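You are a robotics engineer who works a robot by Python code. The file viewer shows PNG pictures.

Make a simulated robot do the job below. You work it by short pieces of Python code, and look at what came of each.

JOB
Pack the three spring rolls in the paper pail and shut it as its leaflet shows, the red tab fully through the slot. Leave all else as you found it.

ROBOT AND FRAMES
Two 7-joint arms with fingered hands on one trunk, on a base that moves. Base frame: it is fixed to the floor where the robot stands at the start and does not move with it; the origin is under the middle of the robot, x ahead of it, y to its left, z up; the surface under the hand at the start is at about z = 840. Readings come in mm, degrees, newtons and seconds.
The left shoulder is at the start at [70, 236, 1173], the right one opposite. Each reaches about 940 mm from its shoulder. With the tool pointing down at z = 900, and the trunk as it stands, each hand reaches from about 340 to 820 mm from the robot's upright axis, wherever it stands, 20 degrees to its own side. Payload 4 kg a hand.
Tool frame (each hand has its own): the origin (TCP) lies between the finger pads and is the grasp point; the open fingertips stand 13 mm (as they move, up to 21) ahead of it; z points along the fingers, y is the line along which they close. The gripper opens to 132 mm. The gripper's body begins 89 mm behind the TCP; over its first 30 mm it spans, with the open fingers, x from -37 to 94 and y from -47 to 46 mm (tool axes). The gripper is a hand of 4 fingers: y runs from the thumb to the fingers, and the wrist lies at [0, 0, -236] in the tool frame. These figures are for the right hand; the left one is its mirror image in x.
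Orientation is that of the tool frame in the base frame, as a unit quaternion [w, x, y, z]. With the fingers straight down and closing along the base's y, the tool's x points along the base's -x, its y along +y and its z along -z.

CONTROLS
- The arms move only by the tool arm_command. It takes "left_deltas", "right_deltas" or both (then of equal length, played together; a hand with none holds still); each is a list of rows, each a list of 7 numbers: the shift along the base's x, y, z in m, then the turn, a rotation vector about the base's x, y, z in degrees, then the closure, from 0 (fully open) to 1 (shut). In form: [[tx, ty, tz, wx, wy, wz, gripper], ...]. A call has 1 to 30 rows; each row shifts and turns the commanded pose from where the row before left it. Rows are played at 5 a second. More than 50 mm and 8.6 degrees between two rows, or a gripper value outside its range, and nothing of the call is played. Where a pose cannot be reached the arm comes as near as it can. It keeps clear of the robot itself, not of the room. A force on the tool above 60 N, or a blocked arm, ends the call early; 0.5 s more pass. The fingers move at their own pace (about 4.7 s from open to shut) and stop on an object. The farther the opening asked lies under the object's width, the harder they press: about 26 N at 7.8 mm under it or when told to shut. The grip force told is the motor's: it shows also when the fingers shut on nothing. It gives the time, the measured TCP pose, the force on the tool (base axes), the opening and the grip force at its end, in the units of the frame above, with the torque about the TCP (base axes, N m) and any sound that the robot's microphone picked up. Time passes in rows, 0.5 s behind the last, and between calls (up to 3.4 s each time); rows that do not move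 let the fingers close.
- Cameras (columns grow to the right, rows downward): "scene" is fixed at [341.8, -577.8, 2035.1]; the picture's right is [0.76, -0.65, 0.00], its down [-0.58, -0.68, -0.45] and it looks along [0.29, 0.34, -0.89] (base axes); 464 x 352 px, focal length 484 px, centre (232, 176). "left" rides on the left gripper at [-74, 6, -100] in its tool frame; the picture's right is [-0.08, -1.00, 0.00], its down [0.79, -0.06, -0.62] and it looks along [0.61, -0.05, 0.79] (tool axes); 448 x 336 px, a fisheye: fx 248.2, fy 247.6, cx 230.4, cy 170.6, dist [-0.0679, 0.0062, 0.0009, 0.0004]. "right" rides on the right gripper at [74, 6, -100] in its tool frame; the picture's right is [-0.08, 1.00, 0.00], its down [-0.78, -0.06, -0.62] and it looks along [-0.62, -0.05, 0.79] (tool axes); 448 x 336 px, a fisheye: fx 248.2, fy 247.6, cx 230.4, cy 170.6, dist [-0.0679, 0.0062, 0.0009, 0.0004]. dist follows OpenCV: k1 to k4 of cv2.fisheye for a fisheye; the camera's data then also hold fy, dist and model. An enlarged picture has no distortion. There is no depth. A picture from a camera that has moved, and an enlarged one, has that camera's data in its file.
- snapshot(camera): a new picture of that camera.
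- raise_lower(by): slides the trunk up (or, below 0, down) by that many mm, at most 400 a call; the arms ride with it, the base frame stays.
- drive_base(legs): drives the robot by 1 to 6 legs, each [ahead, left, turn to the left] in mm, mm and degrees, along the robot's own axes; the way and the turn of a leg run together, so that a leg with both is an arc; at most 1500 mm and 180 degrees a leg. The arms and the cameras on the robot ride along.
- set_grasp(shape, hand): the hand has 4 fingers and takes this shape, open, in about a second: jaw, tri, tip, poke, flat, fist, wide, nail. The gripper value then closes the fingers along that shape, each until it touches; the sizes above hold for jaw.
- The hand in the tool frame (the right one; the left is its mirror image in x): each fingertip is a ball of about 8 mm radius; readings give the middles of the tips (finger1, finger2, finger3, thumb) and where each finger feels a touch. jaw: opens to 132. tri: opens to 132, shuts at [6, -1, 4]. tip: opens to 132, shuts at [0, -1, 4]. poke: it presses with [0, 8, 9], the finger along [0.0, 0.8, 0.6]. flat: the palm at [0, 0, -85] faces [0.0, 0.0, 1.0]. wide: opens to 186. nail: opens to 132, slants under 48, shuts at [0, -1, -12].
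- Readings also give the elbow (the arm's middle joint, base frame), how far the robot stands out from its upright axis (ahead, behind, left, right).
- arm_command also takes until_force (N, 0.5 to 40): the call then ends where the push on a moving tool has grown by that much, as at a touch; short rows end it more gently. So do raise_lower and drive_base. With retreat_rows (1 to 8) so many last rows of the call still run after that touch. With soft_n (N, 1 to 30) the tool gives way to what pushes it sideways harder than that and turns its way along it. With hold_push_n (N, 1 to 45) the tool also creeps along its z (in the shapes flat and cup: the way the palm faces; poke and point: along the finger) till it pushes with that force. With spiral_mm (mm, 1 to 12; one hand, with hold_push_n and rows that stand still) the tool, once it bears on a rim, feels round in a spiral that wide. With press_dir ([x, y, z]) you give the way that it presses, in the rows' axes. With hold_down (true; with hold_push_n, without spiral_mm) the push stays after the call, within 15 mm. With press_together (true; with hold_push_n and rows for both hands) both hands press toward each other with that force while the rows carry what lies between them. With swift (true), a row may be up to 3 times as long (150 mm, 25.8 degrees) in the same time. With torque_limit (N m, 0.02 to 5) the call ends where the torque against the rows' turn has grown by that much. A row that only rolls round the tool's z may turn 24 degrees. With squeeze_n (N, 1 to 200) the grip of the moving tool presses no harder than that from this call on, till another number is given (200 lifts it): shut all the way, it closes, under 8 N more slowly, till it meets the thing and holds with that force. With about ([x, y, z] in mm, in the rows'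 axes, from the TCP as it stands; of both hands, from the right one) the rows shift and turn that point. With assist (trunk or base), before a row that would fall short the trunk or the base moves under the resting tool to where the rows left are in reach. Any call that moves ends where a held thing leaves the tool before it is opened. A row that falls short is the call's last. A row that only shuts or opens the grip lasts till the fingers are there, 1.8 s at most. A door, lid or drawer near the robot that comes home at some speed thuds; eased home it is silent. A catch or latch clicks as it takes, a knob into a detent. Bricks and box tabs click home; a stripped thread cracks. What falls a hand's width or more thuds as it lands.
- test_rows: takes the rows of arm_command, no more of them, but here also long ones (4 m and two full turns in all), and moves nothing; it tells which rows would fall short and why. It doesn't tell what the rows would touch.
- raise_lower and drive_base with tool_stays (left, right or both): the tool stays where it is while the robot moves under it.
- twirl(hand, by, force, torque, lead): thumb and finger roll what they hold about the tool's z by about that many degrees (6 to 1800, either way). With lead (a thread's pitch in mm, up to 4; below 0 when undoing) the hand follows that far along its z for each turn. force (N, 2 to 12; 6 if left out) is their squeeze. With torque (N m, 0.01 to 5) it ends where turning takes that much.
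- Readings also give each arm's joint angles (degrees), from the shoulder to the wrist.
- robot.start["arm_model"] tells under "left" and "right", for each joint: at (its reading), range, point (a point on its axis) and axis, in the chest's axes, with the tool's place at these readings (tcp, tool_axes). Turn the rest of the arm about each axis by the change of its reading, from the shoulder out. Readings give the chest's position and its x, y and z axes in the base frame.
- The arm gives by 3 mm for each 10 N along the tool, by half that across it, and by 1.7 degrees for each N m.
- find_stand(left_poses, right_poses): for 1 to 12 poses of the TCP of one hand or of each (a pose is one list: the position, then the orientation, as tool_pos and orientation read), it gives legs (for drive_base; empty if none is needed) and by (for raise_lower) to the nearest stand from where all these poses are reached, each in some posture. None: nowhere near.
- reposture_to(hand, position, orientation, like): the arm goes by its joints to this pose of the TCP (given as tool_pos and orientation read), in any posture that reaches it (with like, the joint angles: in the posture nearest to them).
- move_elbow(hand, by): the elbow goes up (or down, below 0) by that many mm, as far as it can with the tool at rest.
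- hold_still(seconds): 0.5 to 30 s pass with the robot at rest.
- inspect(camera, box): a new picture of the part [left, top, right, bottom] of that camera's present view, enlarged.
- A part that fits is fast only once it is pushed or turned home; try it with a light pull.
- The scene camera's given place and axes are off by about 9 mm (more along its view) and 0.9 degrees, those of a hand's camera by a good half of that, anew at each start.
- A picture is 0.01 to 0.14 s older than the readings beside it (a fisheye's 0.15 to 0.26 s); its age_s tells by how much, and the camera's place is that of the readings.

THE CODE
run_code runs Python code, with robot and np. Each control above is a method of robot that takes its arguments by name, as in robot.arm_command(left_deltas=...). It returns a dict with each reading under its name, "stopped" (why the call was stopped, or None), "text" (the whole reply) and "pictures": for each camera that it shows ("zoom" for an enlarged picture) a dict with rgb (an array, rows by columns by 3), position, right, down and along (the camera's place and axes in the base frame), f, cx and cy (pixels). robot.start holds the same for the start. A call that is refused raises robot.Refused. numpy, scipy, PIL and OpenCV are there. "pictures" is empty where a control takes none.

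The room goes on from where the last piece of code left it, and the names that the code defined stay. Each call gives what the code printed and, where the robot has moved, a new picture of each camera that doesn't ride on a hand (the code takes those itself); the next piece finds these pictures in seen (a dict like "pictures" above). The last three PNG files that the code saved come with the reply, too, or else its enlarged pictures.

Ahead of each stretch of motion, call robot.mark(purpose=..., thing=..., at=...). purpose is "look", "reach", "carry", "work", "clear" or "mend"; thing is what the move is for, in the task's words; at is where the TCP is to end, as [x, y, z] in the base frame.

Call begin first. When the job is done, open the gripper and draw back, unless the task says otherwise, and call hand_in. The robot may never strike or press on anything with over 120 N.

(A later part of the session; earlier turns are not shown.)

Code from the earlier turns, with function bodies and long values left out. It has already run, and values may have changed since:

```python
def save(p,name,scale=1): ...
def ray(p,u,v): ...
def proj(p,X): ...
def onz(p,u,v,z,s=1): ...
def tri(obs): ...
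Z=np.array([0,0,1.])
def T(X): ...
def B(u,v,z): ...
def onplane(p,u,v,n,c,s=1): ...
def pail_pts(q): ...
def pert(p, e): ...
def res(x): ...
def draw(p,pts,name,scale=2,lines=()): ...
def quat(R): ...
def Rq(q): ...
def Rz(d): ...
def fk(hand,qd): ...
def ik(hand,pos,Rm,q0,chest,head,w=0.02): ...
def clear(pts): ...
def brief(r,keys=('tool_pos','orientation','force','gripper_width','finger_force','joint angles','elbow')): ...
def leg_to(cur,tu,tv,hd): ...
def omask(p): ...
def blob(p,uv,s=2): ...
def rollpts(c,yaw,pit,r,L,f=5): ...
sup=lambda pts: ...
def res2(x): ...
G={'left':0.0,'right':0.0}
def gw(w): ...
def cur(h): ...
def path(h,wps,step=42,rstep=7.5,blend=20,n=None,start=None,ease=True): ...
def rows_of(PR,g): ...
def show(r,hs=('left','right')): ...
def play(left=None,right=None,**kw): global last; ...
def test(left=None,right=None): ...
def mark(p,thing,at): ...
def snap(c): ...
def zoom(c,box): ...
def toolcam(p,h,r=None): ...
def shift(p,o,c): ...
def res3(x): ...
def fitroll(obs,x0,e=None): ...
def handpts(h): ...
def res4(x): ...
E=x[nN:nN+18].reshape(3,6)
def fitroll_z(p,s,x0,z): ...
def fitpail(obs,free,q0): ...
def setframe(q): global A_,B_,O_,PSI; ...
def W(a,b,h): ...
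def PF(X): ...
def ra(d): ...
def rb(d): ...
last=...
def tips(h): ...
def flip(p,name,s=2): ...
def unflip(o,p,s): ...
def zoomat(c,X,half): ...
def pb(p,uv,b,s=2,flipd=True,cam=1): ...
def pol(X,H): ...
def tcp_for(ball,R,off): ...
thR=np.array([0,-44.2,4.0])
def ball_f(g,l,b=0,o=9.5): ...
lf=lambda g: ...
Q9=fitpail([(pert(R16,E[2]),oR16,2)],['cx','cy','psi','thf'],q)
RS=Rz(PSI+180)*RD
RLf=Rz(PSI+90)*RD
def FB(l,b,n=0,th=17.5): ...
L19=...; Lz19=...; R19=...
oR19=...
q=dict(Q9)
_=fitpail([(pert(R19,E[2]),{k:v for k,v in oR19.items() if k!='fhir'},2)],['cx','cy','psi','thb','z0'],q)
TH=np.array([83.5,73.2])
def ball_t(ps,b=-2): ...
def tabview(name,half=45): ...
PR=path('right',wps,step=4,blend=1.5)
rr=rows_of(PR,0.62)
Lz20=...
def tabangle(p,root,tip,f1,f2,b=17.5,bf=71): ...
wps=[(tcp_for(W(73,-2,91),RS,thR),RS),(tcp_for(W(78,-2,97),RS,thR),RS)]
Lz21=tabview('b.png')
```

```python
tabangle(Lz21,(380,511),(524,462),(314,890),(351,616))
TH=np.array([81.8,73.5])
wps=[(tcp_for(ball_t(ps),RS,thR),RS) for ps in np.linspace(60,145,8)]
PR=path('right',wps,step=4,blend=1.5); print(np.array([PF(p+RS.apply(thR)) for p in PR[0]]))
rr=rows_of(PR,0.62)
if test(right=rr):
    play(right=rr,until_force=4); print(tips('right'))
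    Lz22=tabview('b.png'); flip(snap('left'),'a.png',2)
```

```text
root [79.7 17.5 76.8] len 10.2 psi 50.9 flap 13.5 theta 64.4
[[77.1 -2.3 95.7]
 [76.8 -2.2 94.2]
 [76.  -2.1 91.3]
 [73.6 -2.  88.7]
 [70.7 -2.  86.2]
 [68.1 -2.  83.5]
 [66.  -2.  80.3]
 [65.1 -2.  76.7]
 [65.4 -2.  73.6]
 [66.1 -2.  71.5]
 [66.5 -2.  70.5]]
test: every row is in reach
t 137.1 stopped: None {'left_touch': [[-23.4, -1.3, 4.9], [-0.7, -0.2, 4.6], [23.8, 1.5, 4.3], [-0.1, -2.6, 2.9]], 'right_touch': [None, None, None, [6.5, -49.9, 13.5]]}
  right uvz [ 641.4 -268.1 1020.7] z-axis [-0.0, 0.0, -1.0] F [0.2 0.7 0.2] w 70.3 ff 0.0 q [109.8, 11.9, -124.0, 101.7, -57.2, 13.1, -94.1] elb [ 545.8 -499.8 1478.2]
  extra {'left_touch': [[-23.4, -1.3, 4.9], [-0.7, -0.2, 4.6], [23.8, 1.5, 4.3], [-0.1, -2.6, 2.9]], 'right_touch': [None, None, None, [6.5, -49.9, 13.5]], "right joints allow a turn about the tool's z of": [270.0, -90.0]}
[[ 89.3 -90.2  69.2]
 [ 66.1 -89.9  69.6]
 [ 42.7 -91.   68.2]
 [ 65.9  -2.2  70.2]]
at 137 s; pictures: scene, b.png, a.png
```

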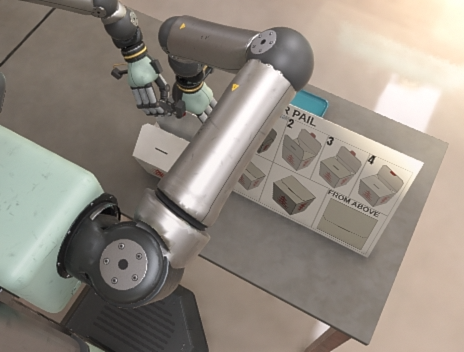

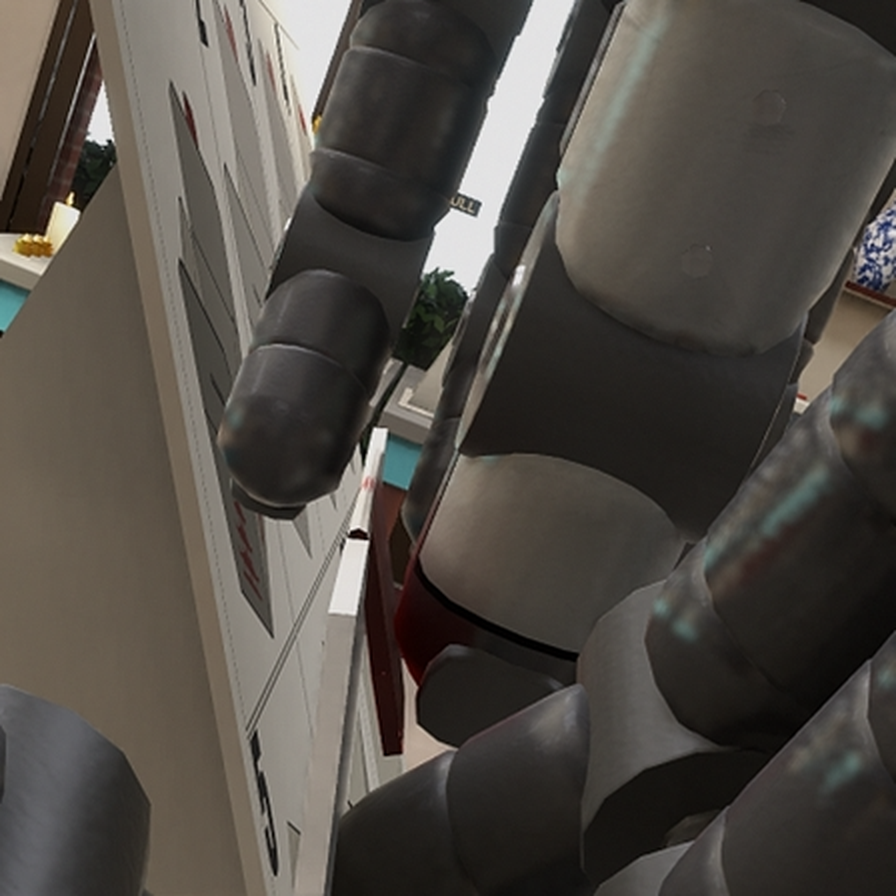

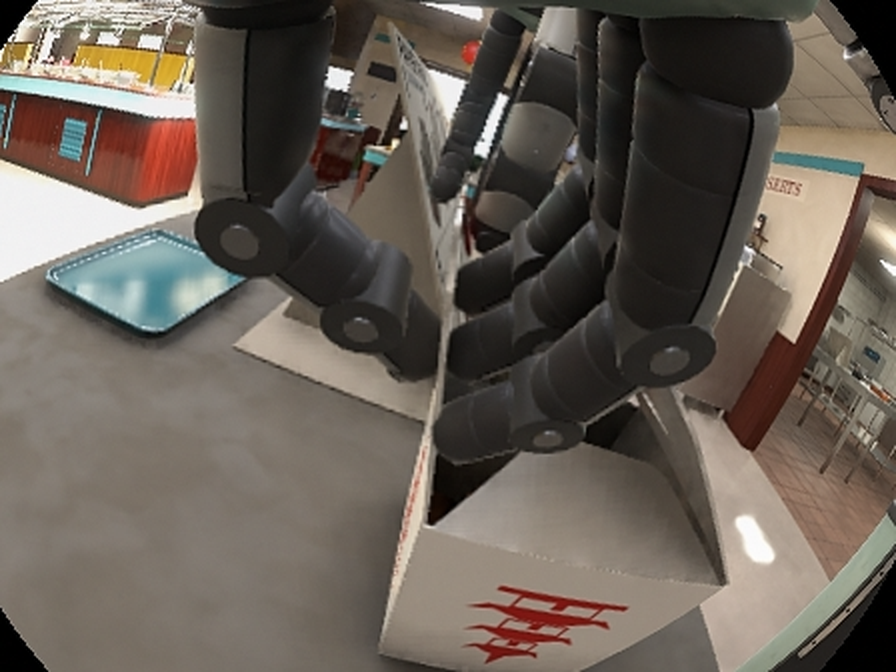

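```python
tabangle(Lz22,(369,530),(381,690),(310,890),(345,616))
mark('clear','red tab',tcp_for(W(60,-2,90),RS,thR))
wps=[(tcp_for(W(62,-2,78),RS,thR),RS),(tcp_for(W(62,-2,91),RS,thR),RS)]
play(right=rows_of(path('right',wps,step=5,blend=1.5,ease=False),0.62)); print(tips('right'))
Lz23=tabview('b.png',36)
```

```text
root [80.  17.5 75.3] len 11.1 psi 154.2 flap 13.9 theta 168.0
t 138.4 stopped: None {'left_touch': [[-23.6, -1.2, 5.0], [0.3, -0.3, 4.9], [22.4, 1.1, 5.0], [0.0, -1.6, 2.9]]}
  right uvz [ 637.6 -266.8 1042.1] z-axis [0.0, -0.01, -1.0] F [-0.   0.2  0.2] w 70.9 ff 0.1 q [112.1, 12.3, -122.5, 103.3, -58.9, 14.6, -93.0] elb [ 541.  -502.1 1491.9]
  extra {'left_touch': [[-23.6, -1.2, 5.0], [0.3, -0.3, 4.9], [22.4, 1.1, 5.0], [0.0, -1.6, 2.9]], "right joints allow a turn about the tool's z of": [270.0, -90.0]}
[[ 85.5 -88.9  91.1]
 [ 62.3 -88.5  91.4]
 [ 38.9 -89.6  89.9]
 [ 62.3  -0.8  91.2]]
at 138 s; pictures: scene, b.png
```

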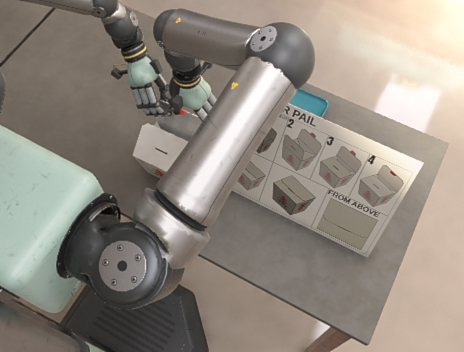

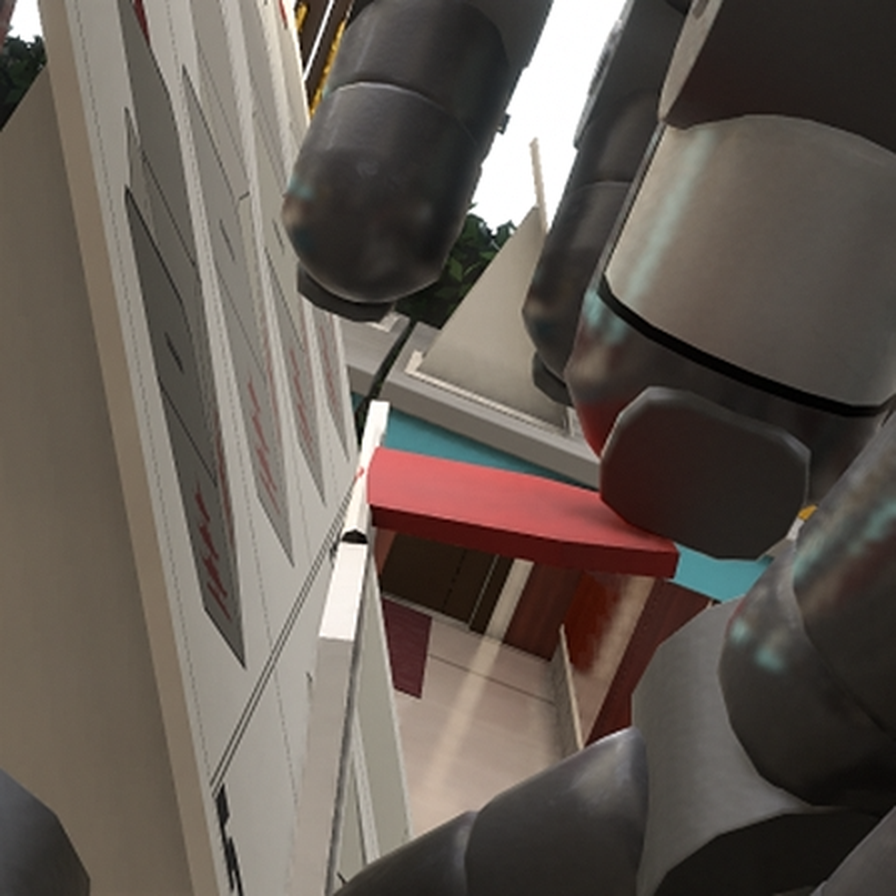

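```python
tabangle(Lz23,(371,516),(558,554),(306,890),(337,641))
Lp24=zoom('left',[70,0,260,150]); flip(Lp24,'a.png',2)
R24=snap('right'); save(R24,'b.png',2)
S24=zoom('scene',[120,80,220,190]); save(S24,'c.png',2)
```

```text
root [80.  17.5 76.2] len 10.3 psi 80.5 flap 14.0 theta 94.5
at 138 s; pictures: a.png, b.png, c.png
```

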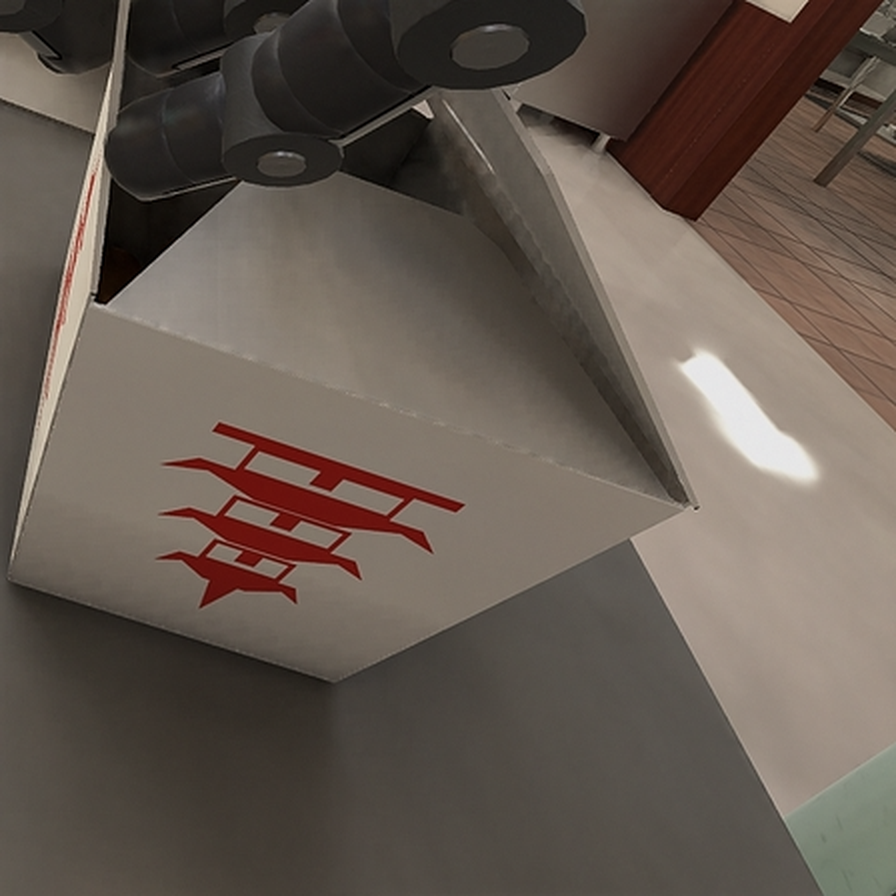

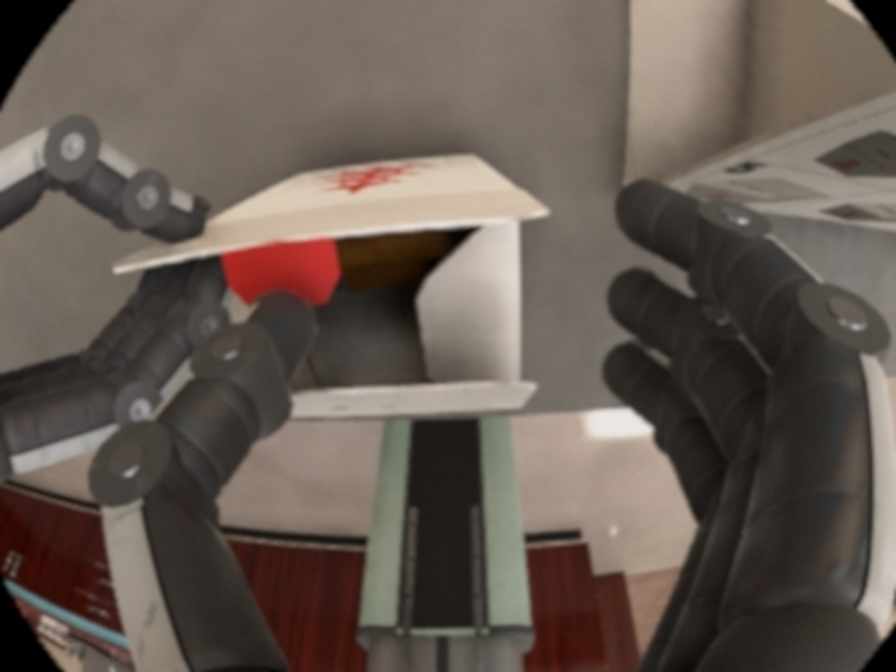

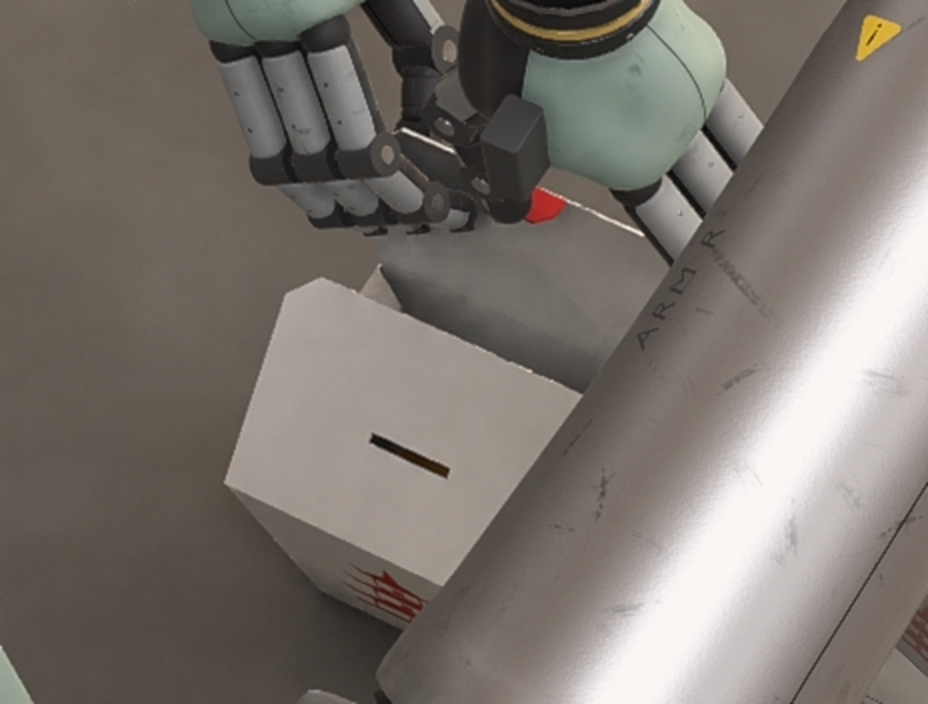

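```python
HF=np.array([-57.5,1.0])
wps=[(tcp_for(W(25,-8,91),RS,thR),RS),(tcp_for(W(-30,-10,66),RS,thR),RS),(tcp_for(ball_f(44,27,-10,12),RS,thR),RS,14)]
rr=rows_of(path('right',wps,step=22,blend=8),0.62)
if test(right=rr):
    mark('reach','slot flap of the paper pail',wps[-1][0]); play(right=rr); print(tips('right'))
    wps=[(tcp_for(ball_f(g,l,-10,o),RS,thR),RS) for g,l,o in ((55,26,11.7),(68,25.5,11.5),(80,25,11),(90,25,10))]
    mark('work','slot flap of the paper pail',wps[-1][0])
    play(right=rows_of(path('right',wps,step=3.5,blend=1.5,ease=False),0.62),until_force=7); print(tips('right'))
    Lz25=tabview('a.png',36); Lp25=zoom('left',[70,0,260,150]); flip(Lp25,'b.png',2); R25=snap('right'); save(R25,'c.png',2)
```

```text
test: every row is in reach
t 140.8 stopped: None {'left_touch': [[-22.3, -1.1, 4.6], [-0.1, -0.4, 5.5], [22.9, 0.6, 5.3], [0.2, -1.6, 3.6]]}
  right uvz [ 528.7 -278.1  978. ] z-axis [-0.0, -0.0, -1.0] F [-0.5 -0.9 -1.1] w 70.9 ff 0.0 q [105.7, 13.6, -124.4, 120.9, -56.2, -1.6, -79.8] elb [ 549.5 -508.9 1452.6]
  extra {'left_touch': [[-22.3, -1.1, 4.6], [-0.1, -0.4, 5.5], [22.9, 0.6, 5.3], [0.2, -1.6, 3.6]], "right joints allow a turn about the tool's z of": [250.0, -100.0]}
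[[-23.7 -96.5  26.6]
 [-46.9 -96.2  27. ]
 [-70.3 -97.3  25.7]
 [-47.1  -8.5  27.3]]
t 142.7 stopped: None {'left_touch': [[-22.9, -0.7, 4.5], [-0.5, -0.2, 4.9], [23.1, 0.3, 5.0], [-0.2, -2.3, 2.6]], 'right_touch': [None, None, None, [6.1, -50.8, 12.7]]}
  right uvz [ 543.9 -279.3  962.9] z-axis [0.0, 0.01, -1.0] F [-0.7 -0.4  1.8] w 70.7 ff 0.2 q [104.6, 13.1, -126.6, 117.6, -54.0, -2.1, -82.7] elb [ 554.  -511.  1442.3]
  extra {'left_touch': [[-22.9, -0.7, 4.5], [-0.5, -0.2, 4.9], [23.1, 0.3, 5.0], [-0.2, -2.3, 2.6]], 'right_touch': [None, None, None, [6.1, -50.8, 12.7]], "right joints allow a turn about the tool's z of": [260.0, -90.0]}
[[ -8.6 -98.1  11.4]
 [-31.8 -97.9  11.6]
 [-55.1 -99.   10.2]
 [-31.   -9.9  13.9]]
at 143 s; pictures: scene, a.png, b.png, c.png
```

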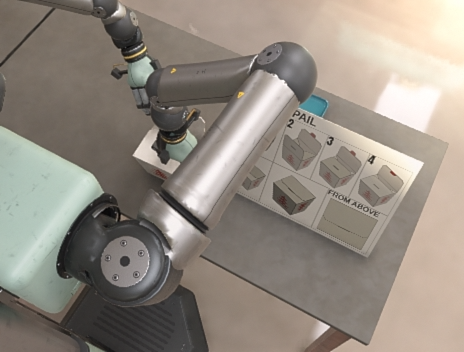

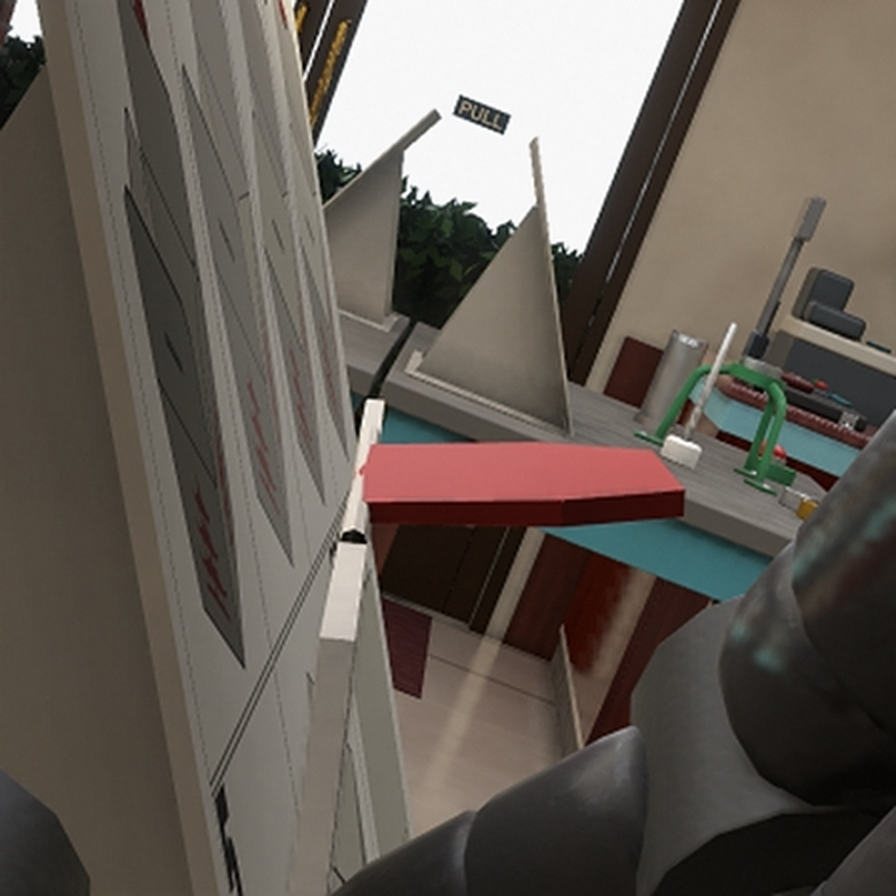

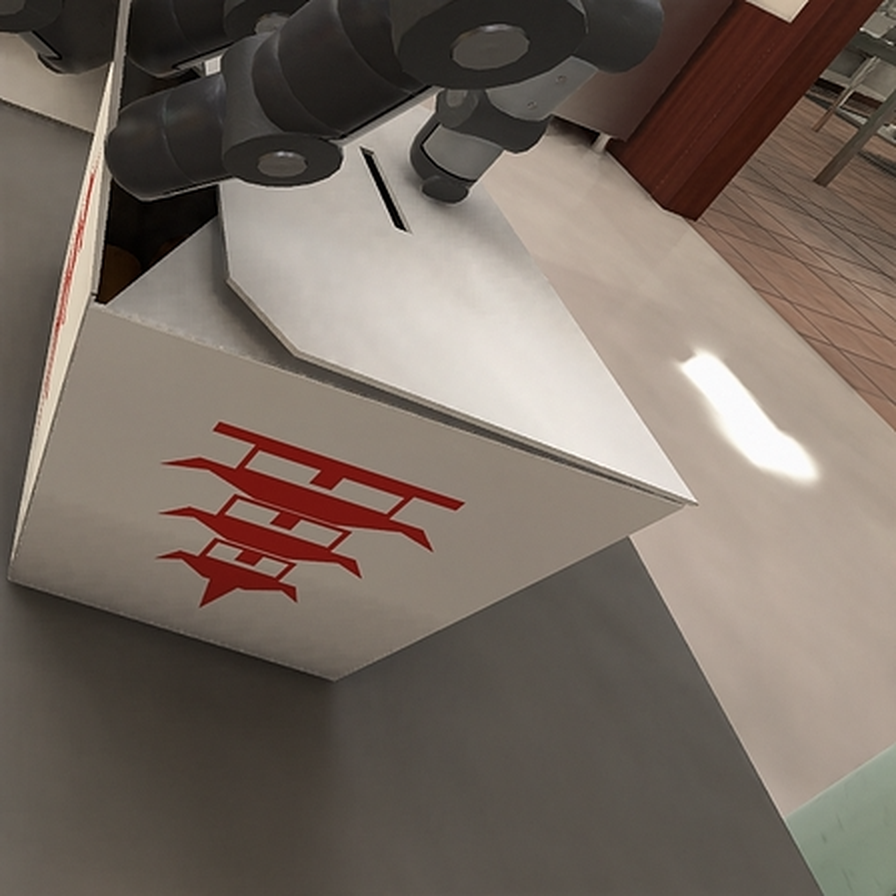

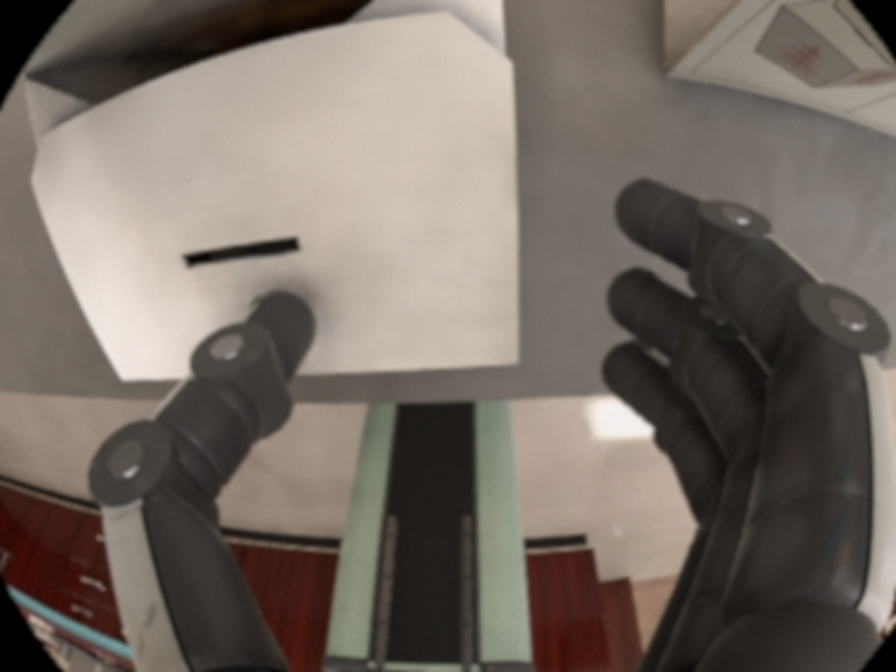

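```python
tabangle(Lz25,(368,512),(563,513),(306,890),(338,641))
oL25=unflip(dict(Bbl=(8,579),Bfl=(335,680),Tbl=(92,304),Tfl=(697,503),flol=(294,353),fhil=(229,278),slotl=(404,231),slotr=(367,150)),Lp25,2)
q=dict(Q9); q['thf']=-86
QLv=fitpail([(pert(Lp25,E[1]),oL25,2)],['cx','cy','psi','z0','thf'],q); print(PF([QLv['cx'],QLv['cy'],QLv['z0']+QLv['H']]))
oR25=dict(Tbl=(26,76),Tfl=(121,380),Tfr=(519,363),flol=(31,182),fhil=(43,136),fhir=(449,13),flor=(513,63),slotl=(186,261),slotr=(298,244))
QRv=fitpail([(pert(R25,E[2]),oR25,2)],['cx','cy','psi','z0','thf'],q); print(PF([QRv['cx'],QRv['cy'],QRv['z0']+QRv['H']]))
print('back hinge',pb(Lp25,(95,295),71.5),'front hinge',pb(Lp25,(697,503),71.5),'slot',pb(Lp25,(396,229),20),pb(Lp25,(411,233),20),'nail',pb(Lp25,(443,203),-3))
```

```text
root [80.2 17.5 76.2] len 10.5 psi 69.6 flap 13.8 theta 83.4
{'cx': 616.6, 'cy': 1.2, 'psi': 22.9, 'z0': 842.6, 'thf': -87.0} uv [ 575.9 -220.3    0. ] rms 1.37 max 2.7
[1.9 2.8 2.1]
{'cx': 616.9, 'cy': -2.8, 'psi': 22.5, 'z0': 840.2, 'thf': -86.2} uv [ 574.7 -224.2    0. ] rms 0.89 max 1.9
[ 0.6 -1.  -0.3]
back hinge [61.  71.5  3. ] front hinge [-57.   71.5   2. ] slot [-12.   20.    3.9] [-15.8  20.    4.3] nail [-34.3  -3.    2.7]
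at 143 s; pictures: none, as the robot has not moved
```

```python
HB=np.array([61.3,3.5]); RLc=ra(-40)*RLf; thL=np.array([0,-51.5,3.5])
def ball_b(g,l,b=52,o=10):
    s,c=np.sin(np.radians(g)),np.cos(np.radians(g)); return W(HB[0]-l*s+o*c,b,HB[1]+l*c+o*s)
PL=path('left',[(tcp_for(ball_b(-14,56,52,13),RLc,thL),RLc)],n=14,ease=False)
rl=[[0,0,0,0,0,0,gw(12)]]+rows_of(PL,gw(85))
end=(PL[0][-1],PL[1][-1])
wps=[(tcp_for(ball_b(g,np.interp(g,[-14,72],[56,50])),RLc,thL),RLc) for g in np.linspace(-10,40,7)]
r2=rows_of(path('left',wps,step=7,blend=3,start=end),gw(85)); print(len(rl),len(r2))
rr=[[0,0,-.001,0,0,0,0.62]]*2+[[0,0,0,0,0,0,0.62]]*(len(rl)+len(r2)-2)
if test(left=rl+r2,right=rr):
    mark('work','tab flap of the paper pail',wps[-1][0]); play(left=rl+r2,right=rr,squeeze_n=200); print(tips('left'),tips('right'))
    L26=snap('left'); flip(L26,'a.png',3); R26=snap('right'); save(R26,'b.png',2)
```

```text
15 10
test: every row is in reach
t 148.3 stopped: None {'left_touch': [None, None, None, [-3.3, -45.7, 6.9]], 'right_touch': [None, None, None, [-3.0, -51.4, 12.1]]}
  left uvz [ 558.6 -169.3  997.1] z-axis [0.02, -0.64, -0.77] F [1.4 1.2 0.1] w 85.3 ff 0.1 q [90.8, 50.8, -119.1, 123.4, -28.1, -0.1, -23.5] elb [ 455.9  269.7 1365.4]
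  right uvz [ 544.4 -278.3  960.4] z-axis [0.01, 0.01, -1.0] F [-0.4 -0.5  4.3] w 70.7 ff 0.2 q [104.3, 13.2, -126.7, 117.5, -53.7, -2.3, -83.0] elb [ 552.  -510.4 1442.2]
  extra {'left_touch': [None, None, None, [-3.3, -45.7, 6.9]], 'right_touch': [None, None, None, [-3.0, -51.4, 12.1]], "left joints allow a turn about the tool's z of": [150.0, -200.0], "right joints allow a turn about the tool's z of": [260.0, -90.0]}
[[-63.5  68.9  31.9]
 [-64.8  50.6  47. ]
 [-63.4  32.2  60. ]
 [ 38.9  52.8  47.8]] [[ -7.9 -97.1   8.9]
 [-31.1 -96.9   9.1]
 [-54.5 -98.    7.5]
 [-30.6  -8.9  11.5]]
at 148 s; pictures: scene, a.png, b.png
```

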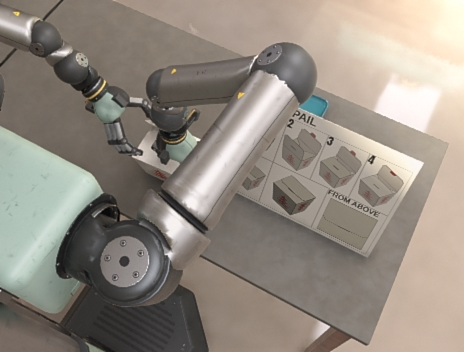

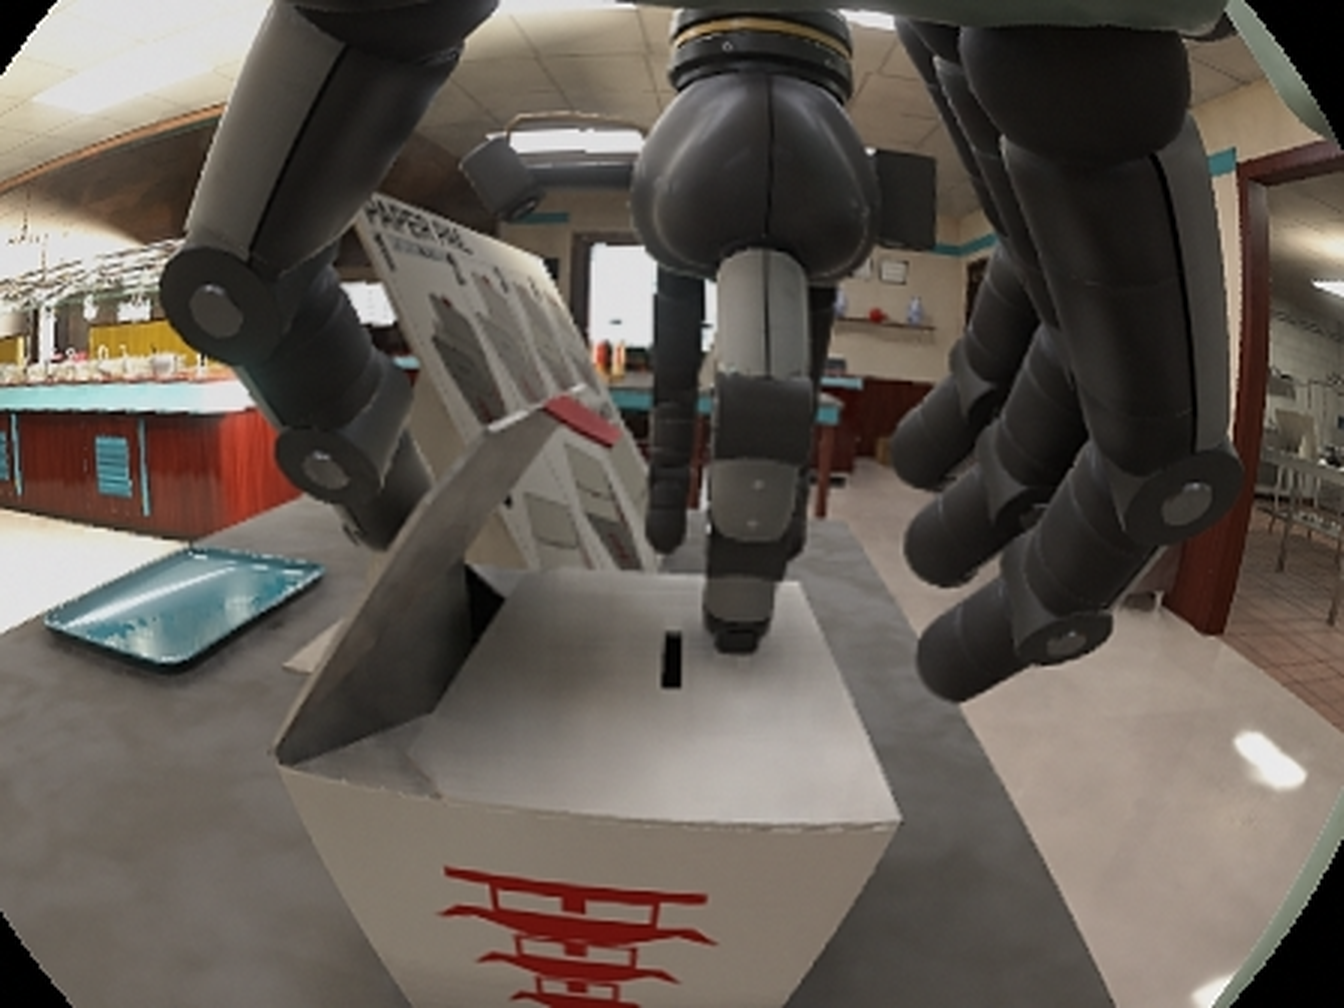

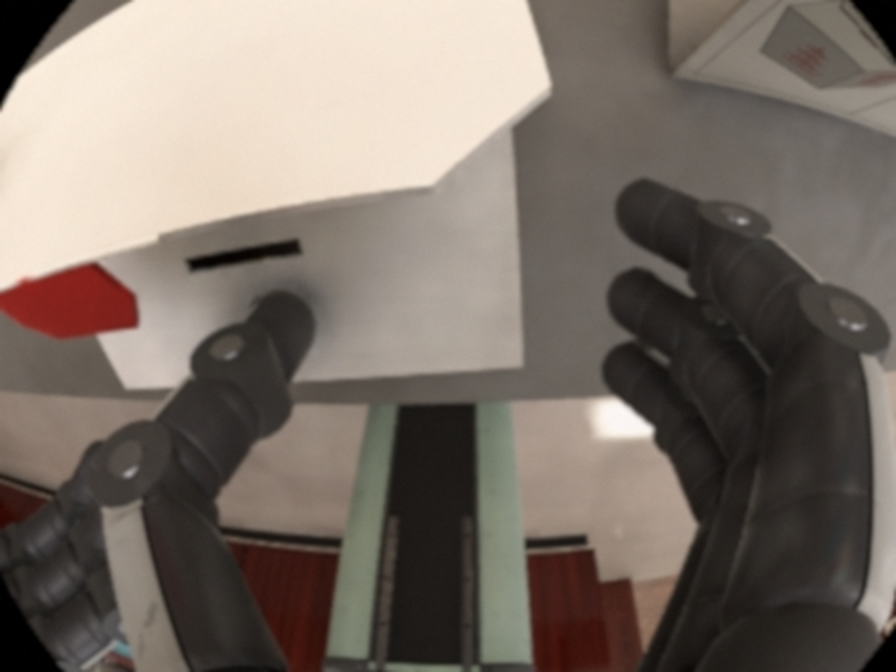

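```python
wps=[(tcp_for(ball_b(g,np.interp(g,[-14,72],[56,50])),RLc,thL),RLc) for g in np.linspace(45,73,5)]
r2=rows_of(path('left',wps,step=6,blend=3),gw(85))
if test(left=r2):
    mark('work','tab flap of the paper pail',wps[-1][0]); play(left=r2); print(tips('left'),tips('right'))
def slotview(name,half=34):
    p=zoomat('left',W(-15,10,10),half); flip(p,name,3); return p
L27=snap('left'); flip(L27,'a.png',2); Lz27=slotview('b.png'); R27=zoomat('right',W(-15,0,8),45); save(R27,'c.png',2)
```

```text
test: every row is in reach
t 150.3 stopped: None {'left_touch': [None, None, None, [-4.2, -48.6, 10.2]], 'right_touch': [None, None, None, [-3.8, -51.3, 14.0]]}
  left uvz [ 536.2 -170.5  977.7] z-axis [0.02, -0.65, -0.76] F [ 0.7 -0.6  0. ] w 85.3 ff 0.0 q [87.3, 51.7, -120.3, 124.7, -25.6, -3.0, -27.0] elb [ 450.   270.2 1346.6]
  extra {'left_touch': [None, None, None, [-4.2, -48.6, 10.2]], 'right_touch': [None, None, None, [-3.8, -51.3, 14.0]], "left joints allow a turn about the tool's z of": [150.0, -200.0]}
[[-85.6  68.7  12.1]
 [-87.2  50.6  27.4]
 [-85.9  32.3  40.6]
 [ 16.7  52.1  28.4]] [[ -7.9 -97.1   8.4]
 [-31.1 -96.9   8.6]
 [-54.5 -98.    7.2]
 [-30.6  -8.9  11.1]]
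at 150 s; pictures: scene, a.png, b.png, c.png
```

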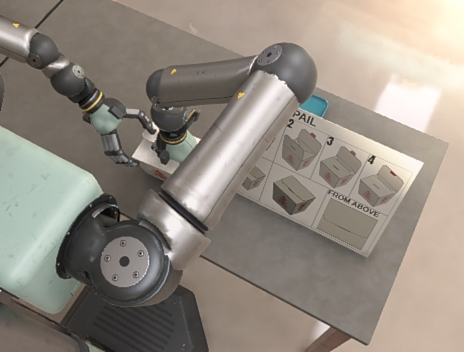

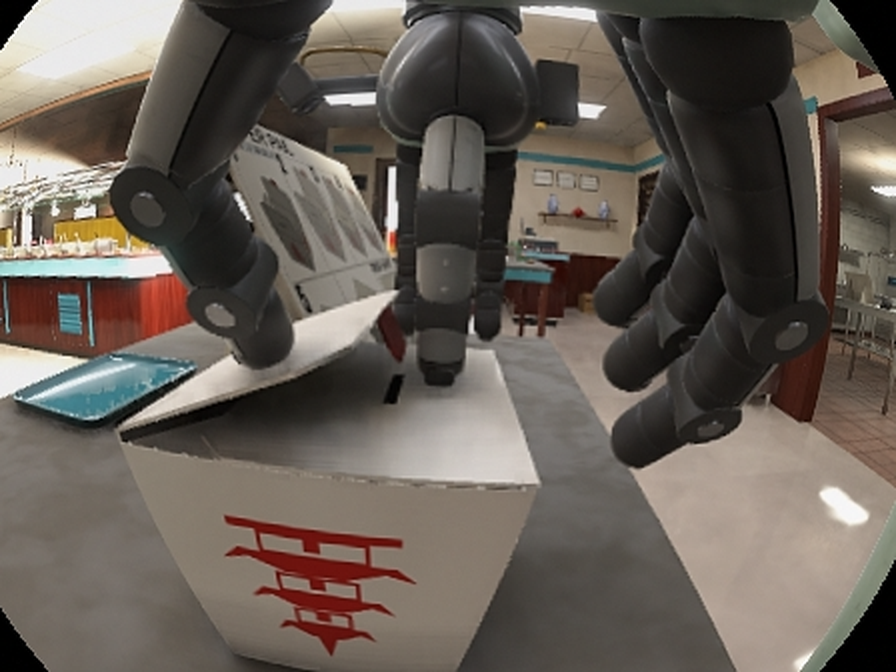

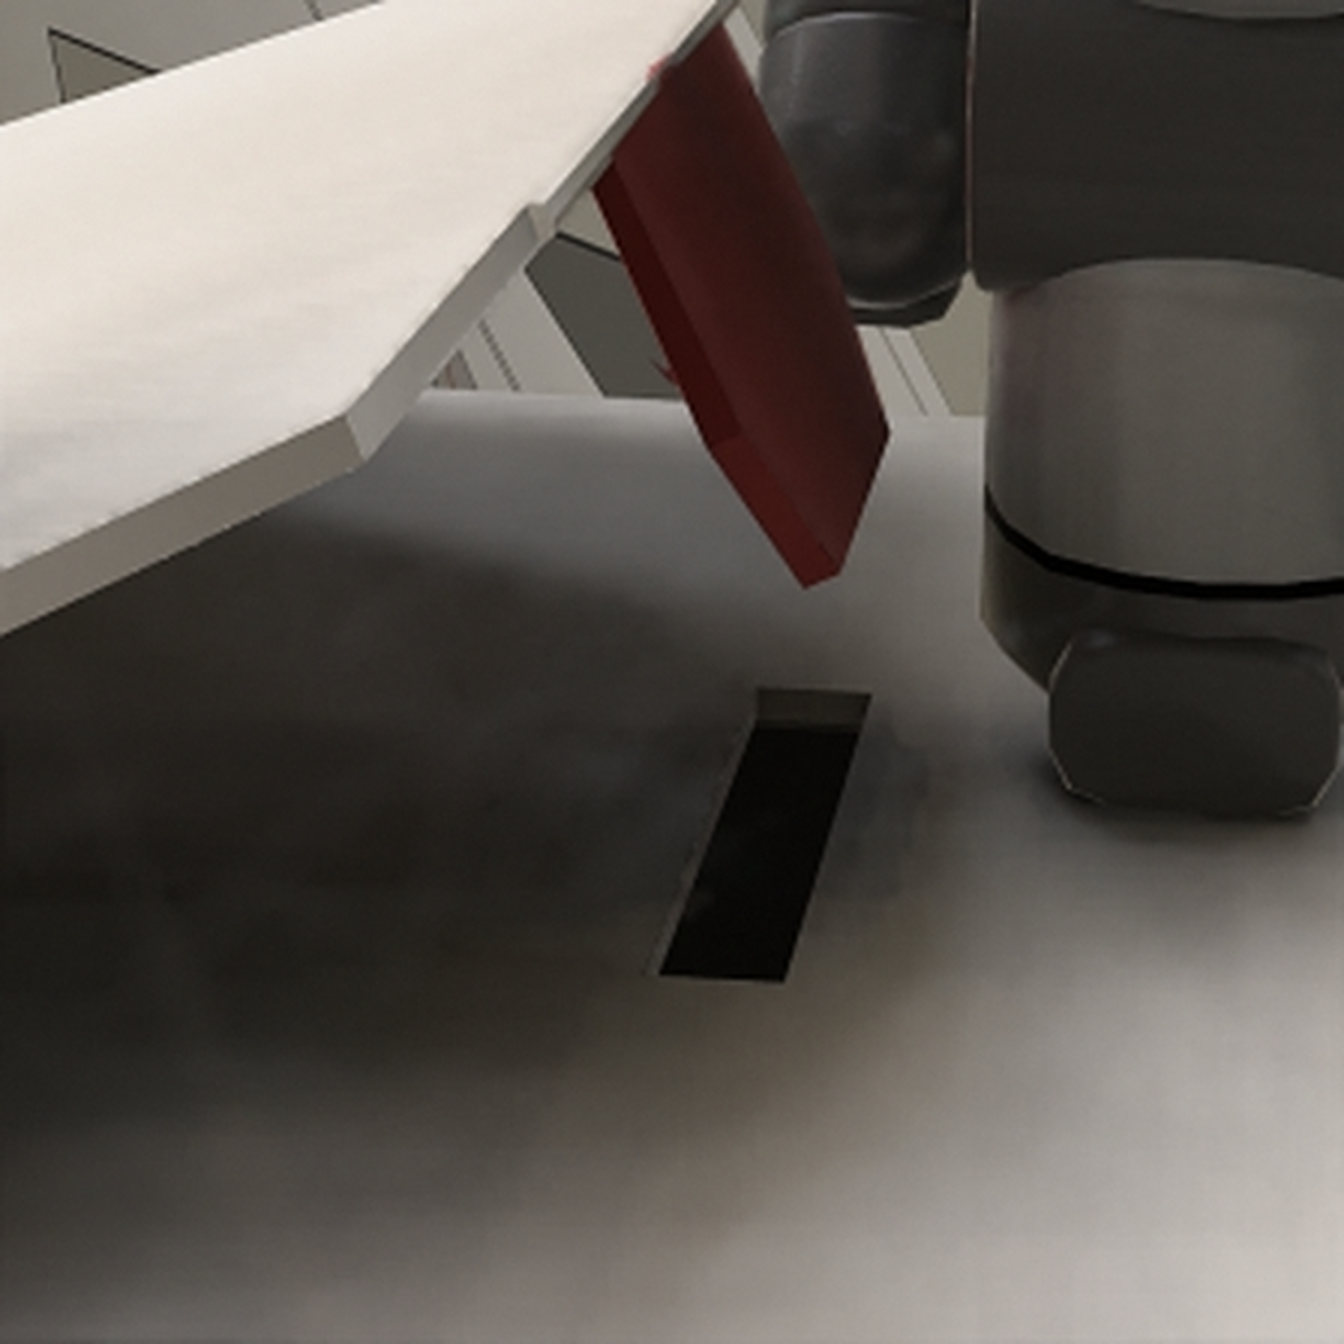

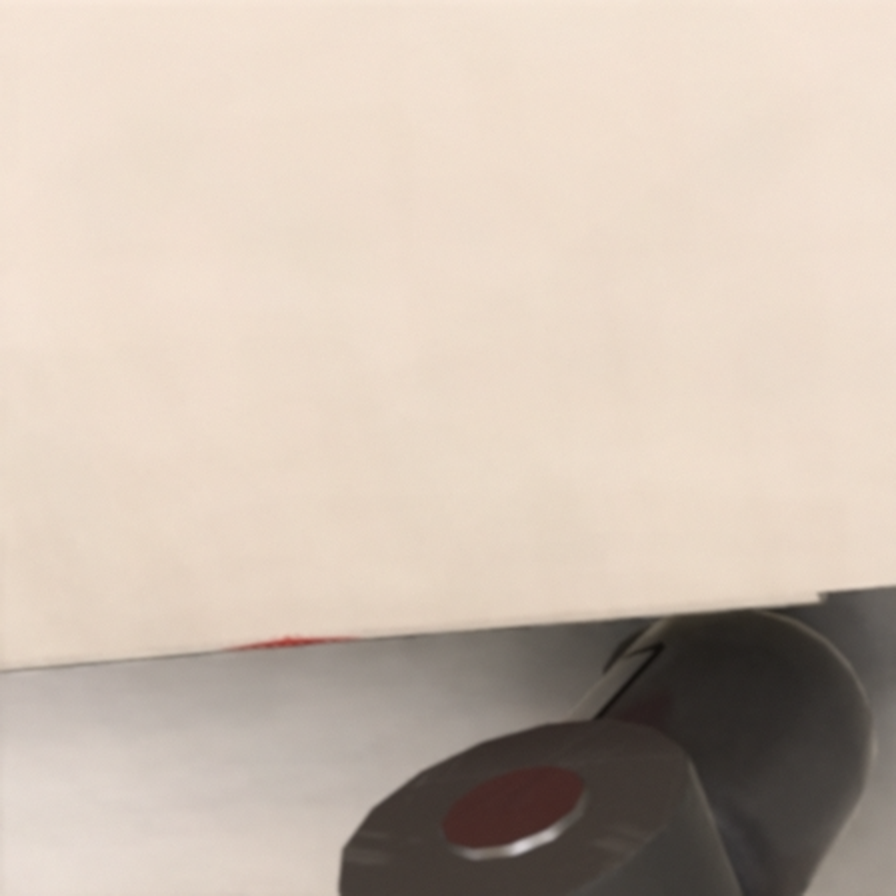

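```python
np.set_printoptions(precision=1)
hbk=pb(L27,(119,431),71.5); print('hinge',hbk,'front hinge',pb(L27,(539,484),71.5))
def rep(p,items,s=3):
    for n,uv,b in items:
        X=pb(p,uv,b,s); d=X-hbk; print(n,X[[0,2]],'R',round(np.hypot(d[0],d[2]),1),'ang',round(np.degrees(np.arctan2(d[2],-d[0])),1))
rep(Lz27,[('root',(598,168),18),('tab1',(724,442),18),('tip in',(806,588),13),('tip out',(839,574),13),('tip out far',(889,432),-9),('slot back n',(652,974),20),('slot front n',(784,981),20),('slot back f',(757,688),-16),('slot front f',(871,694),-16),('thumb side',(982,600),-7),('dip side',(973,200),8),('nail',(1050,730),-2)])
```

```text
hinge [57.  71.5  0.8] front hinge [-62.5  71.5   1.2]
root [-12.9  29.3] R 75.5 ang 22.2
tab1 [-17.7  19.9] R 77.1 ang 14.3
tip in [-20.2  13.4] R 78.2 ang 9.3
tip out [-21.4  14. ] R 79.5 ang 9.6
tip out far [-20.7  14.1] R 78.8 ang 9.7
slot back n [-16.1   0.9] R 73.2 ang 0.0
slot front n [-20.8   1. ] R 77.9 ang 0.1
slot back f [-14.8   0.8] R 71.8 ang -0.0
slot front f [-19.7   0.9] R 76.7 ang 0.1
thumb side [-25.    7.9] R 82.3 ang 4.9
dip side [-25.1  27.2] R 86.3 ang 17.8
nail [-28.4   4.1] R 85.5 ang 2.2
at 150 s; pictures: none, as the robot has not moved
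```

```python
def step(h,da,db,dh,n=2,g=None):
    d=(da*A_+db*B_+dh*Z)/1000/n; return [[*map(float,d),0,0,0,G[h] if g is None else g]]*n
mark('work','red tab',np.array(last['left_tool_pos'])-3.2*A_-6.7*Z)
play(left=step('left',-3.2,0,-6.7,3)); print(tips('left')[3])
Lz28=slotview('a.png')
```

```text
t 151.4 stopped: None {'left_touch': [None, None, None, [-6.5, -58.5, 12.2]], 'right_touch': [None, None, None, [-2.9, -49.7, 13.7]]}
  left uvz [ 533.  -170.3  971.6] z-axis [0.02, -0.65, -0.76] F [ 0.6 -0.2  1.7] w 84.7 ff 0.1 q [86.2, 51.4, -120.5, 124.4, -25.0, -3.7, -27.8] elb [ 451.8  271.5 1344.4]
  extra {'left_touch': [None, None, None, [-6.5, -58.5, 12.2]], 'right_touch': [None, None, None, [-2.9, -49.7, 13.7]], "left joints allow a turn about the tool's z of": [150.0, -200.0]}
[14.  51.9 22.6]
at 151 s; pictures: scene, a.png
```

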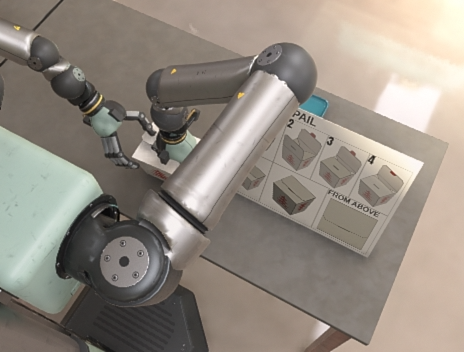

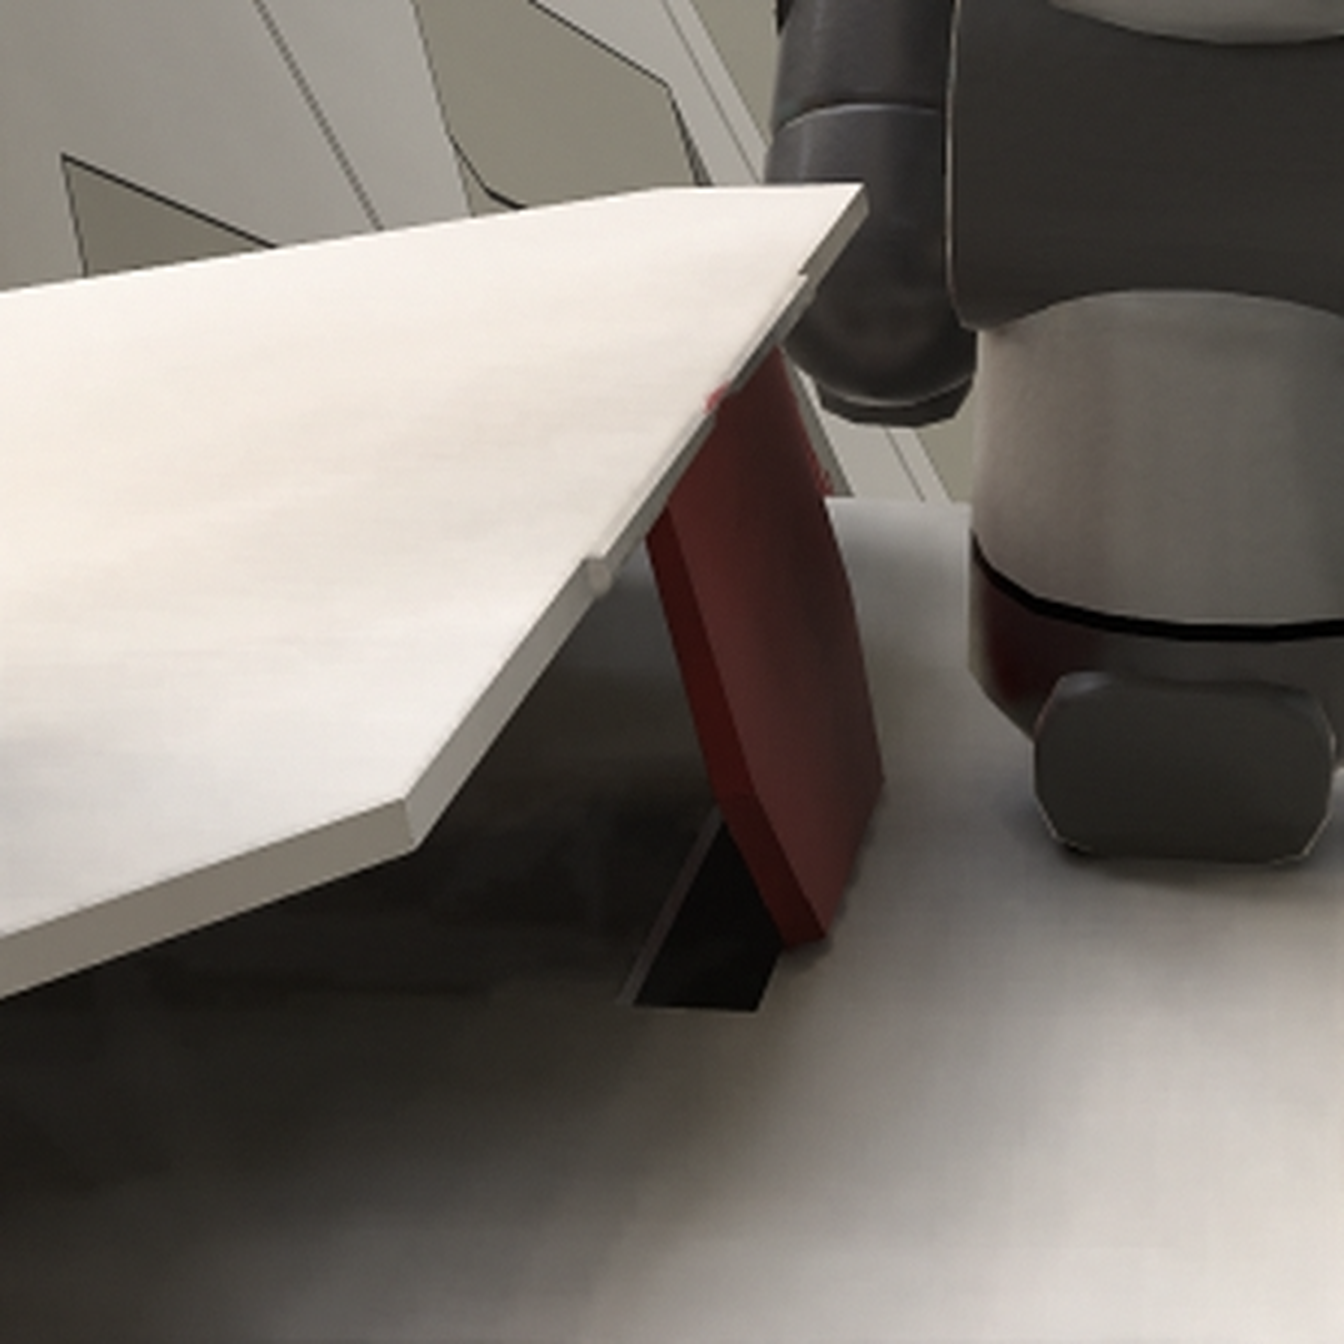

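```python
t0,Rc=cur('right'); b0=t0+Rc.apply(thR); R20=rb(-20)*Rc
wps=[(tcp_for(b0+4.5*Z,Rc,thR),Rc,3),(tcp_for(b0+6.5*Z+2.5*A_,R20,thR),R20,3),(tcp_for(b0+6.5*Z+7*A_,R20,thR),R20,1.5)]
PR=path('right',wps,step=3,rstep=5,blend=0,ease=False); rr=rows_of(PR,0.62); print(len(rr))
rl=step('left',0,0,1.0,2)+[[0,0,0,0,0,0,G['left']]]*(len(rr)-2)
if test(left=rl,right=rr):
    mark('work','red tab',wps[-1][0]); play(left=rl,right=rr); print(tips('left')[3],tips('right')[3])
    Lz29=slotview('a.png'); flip(snap('left'),'b.png',2)
```

```text
9
test: every row is in reach
t 153.5 stopped: None {'left_touch': [None, None, None, [-5.9, -57.7, 13.1]]}
  left uvz [ 533.  -170.3  973.3] z-axis [0.02, -0.65, -0.76] F [0.9 0.1 1.8] w 85.2 ff 0.1 q [86.4, 51.6, -120.5, 124.6, -25.1, -3.7, -27.8] elb [ 449.9  271.5 1345.5]
  right uvz [ 551.4 -276.9  966.3] z-axis [0.34, 0.02, -0.94] F [-0.9  0.8  0.2] w 70.6 ff 0.1 q [104.6, 6.8, -128.8, 127.8, -59.0, -27.8, -67.0] elb [ 556.8 -473.8 1443.9]
  extra {'left_touch': [None, None, None, [-5.9, -57.7, 13.1]], "left joints allow a turn about the tool's z of": [150.0, -200.0], "right joints allow a turn about the tool's z of": [240.0, -110.0]}
[12.4 50.9 24.5] [-23.4  -7.4  16.5]
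at 154 s; pictures: scene, a.png, b.png
```

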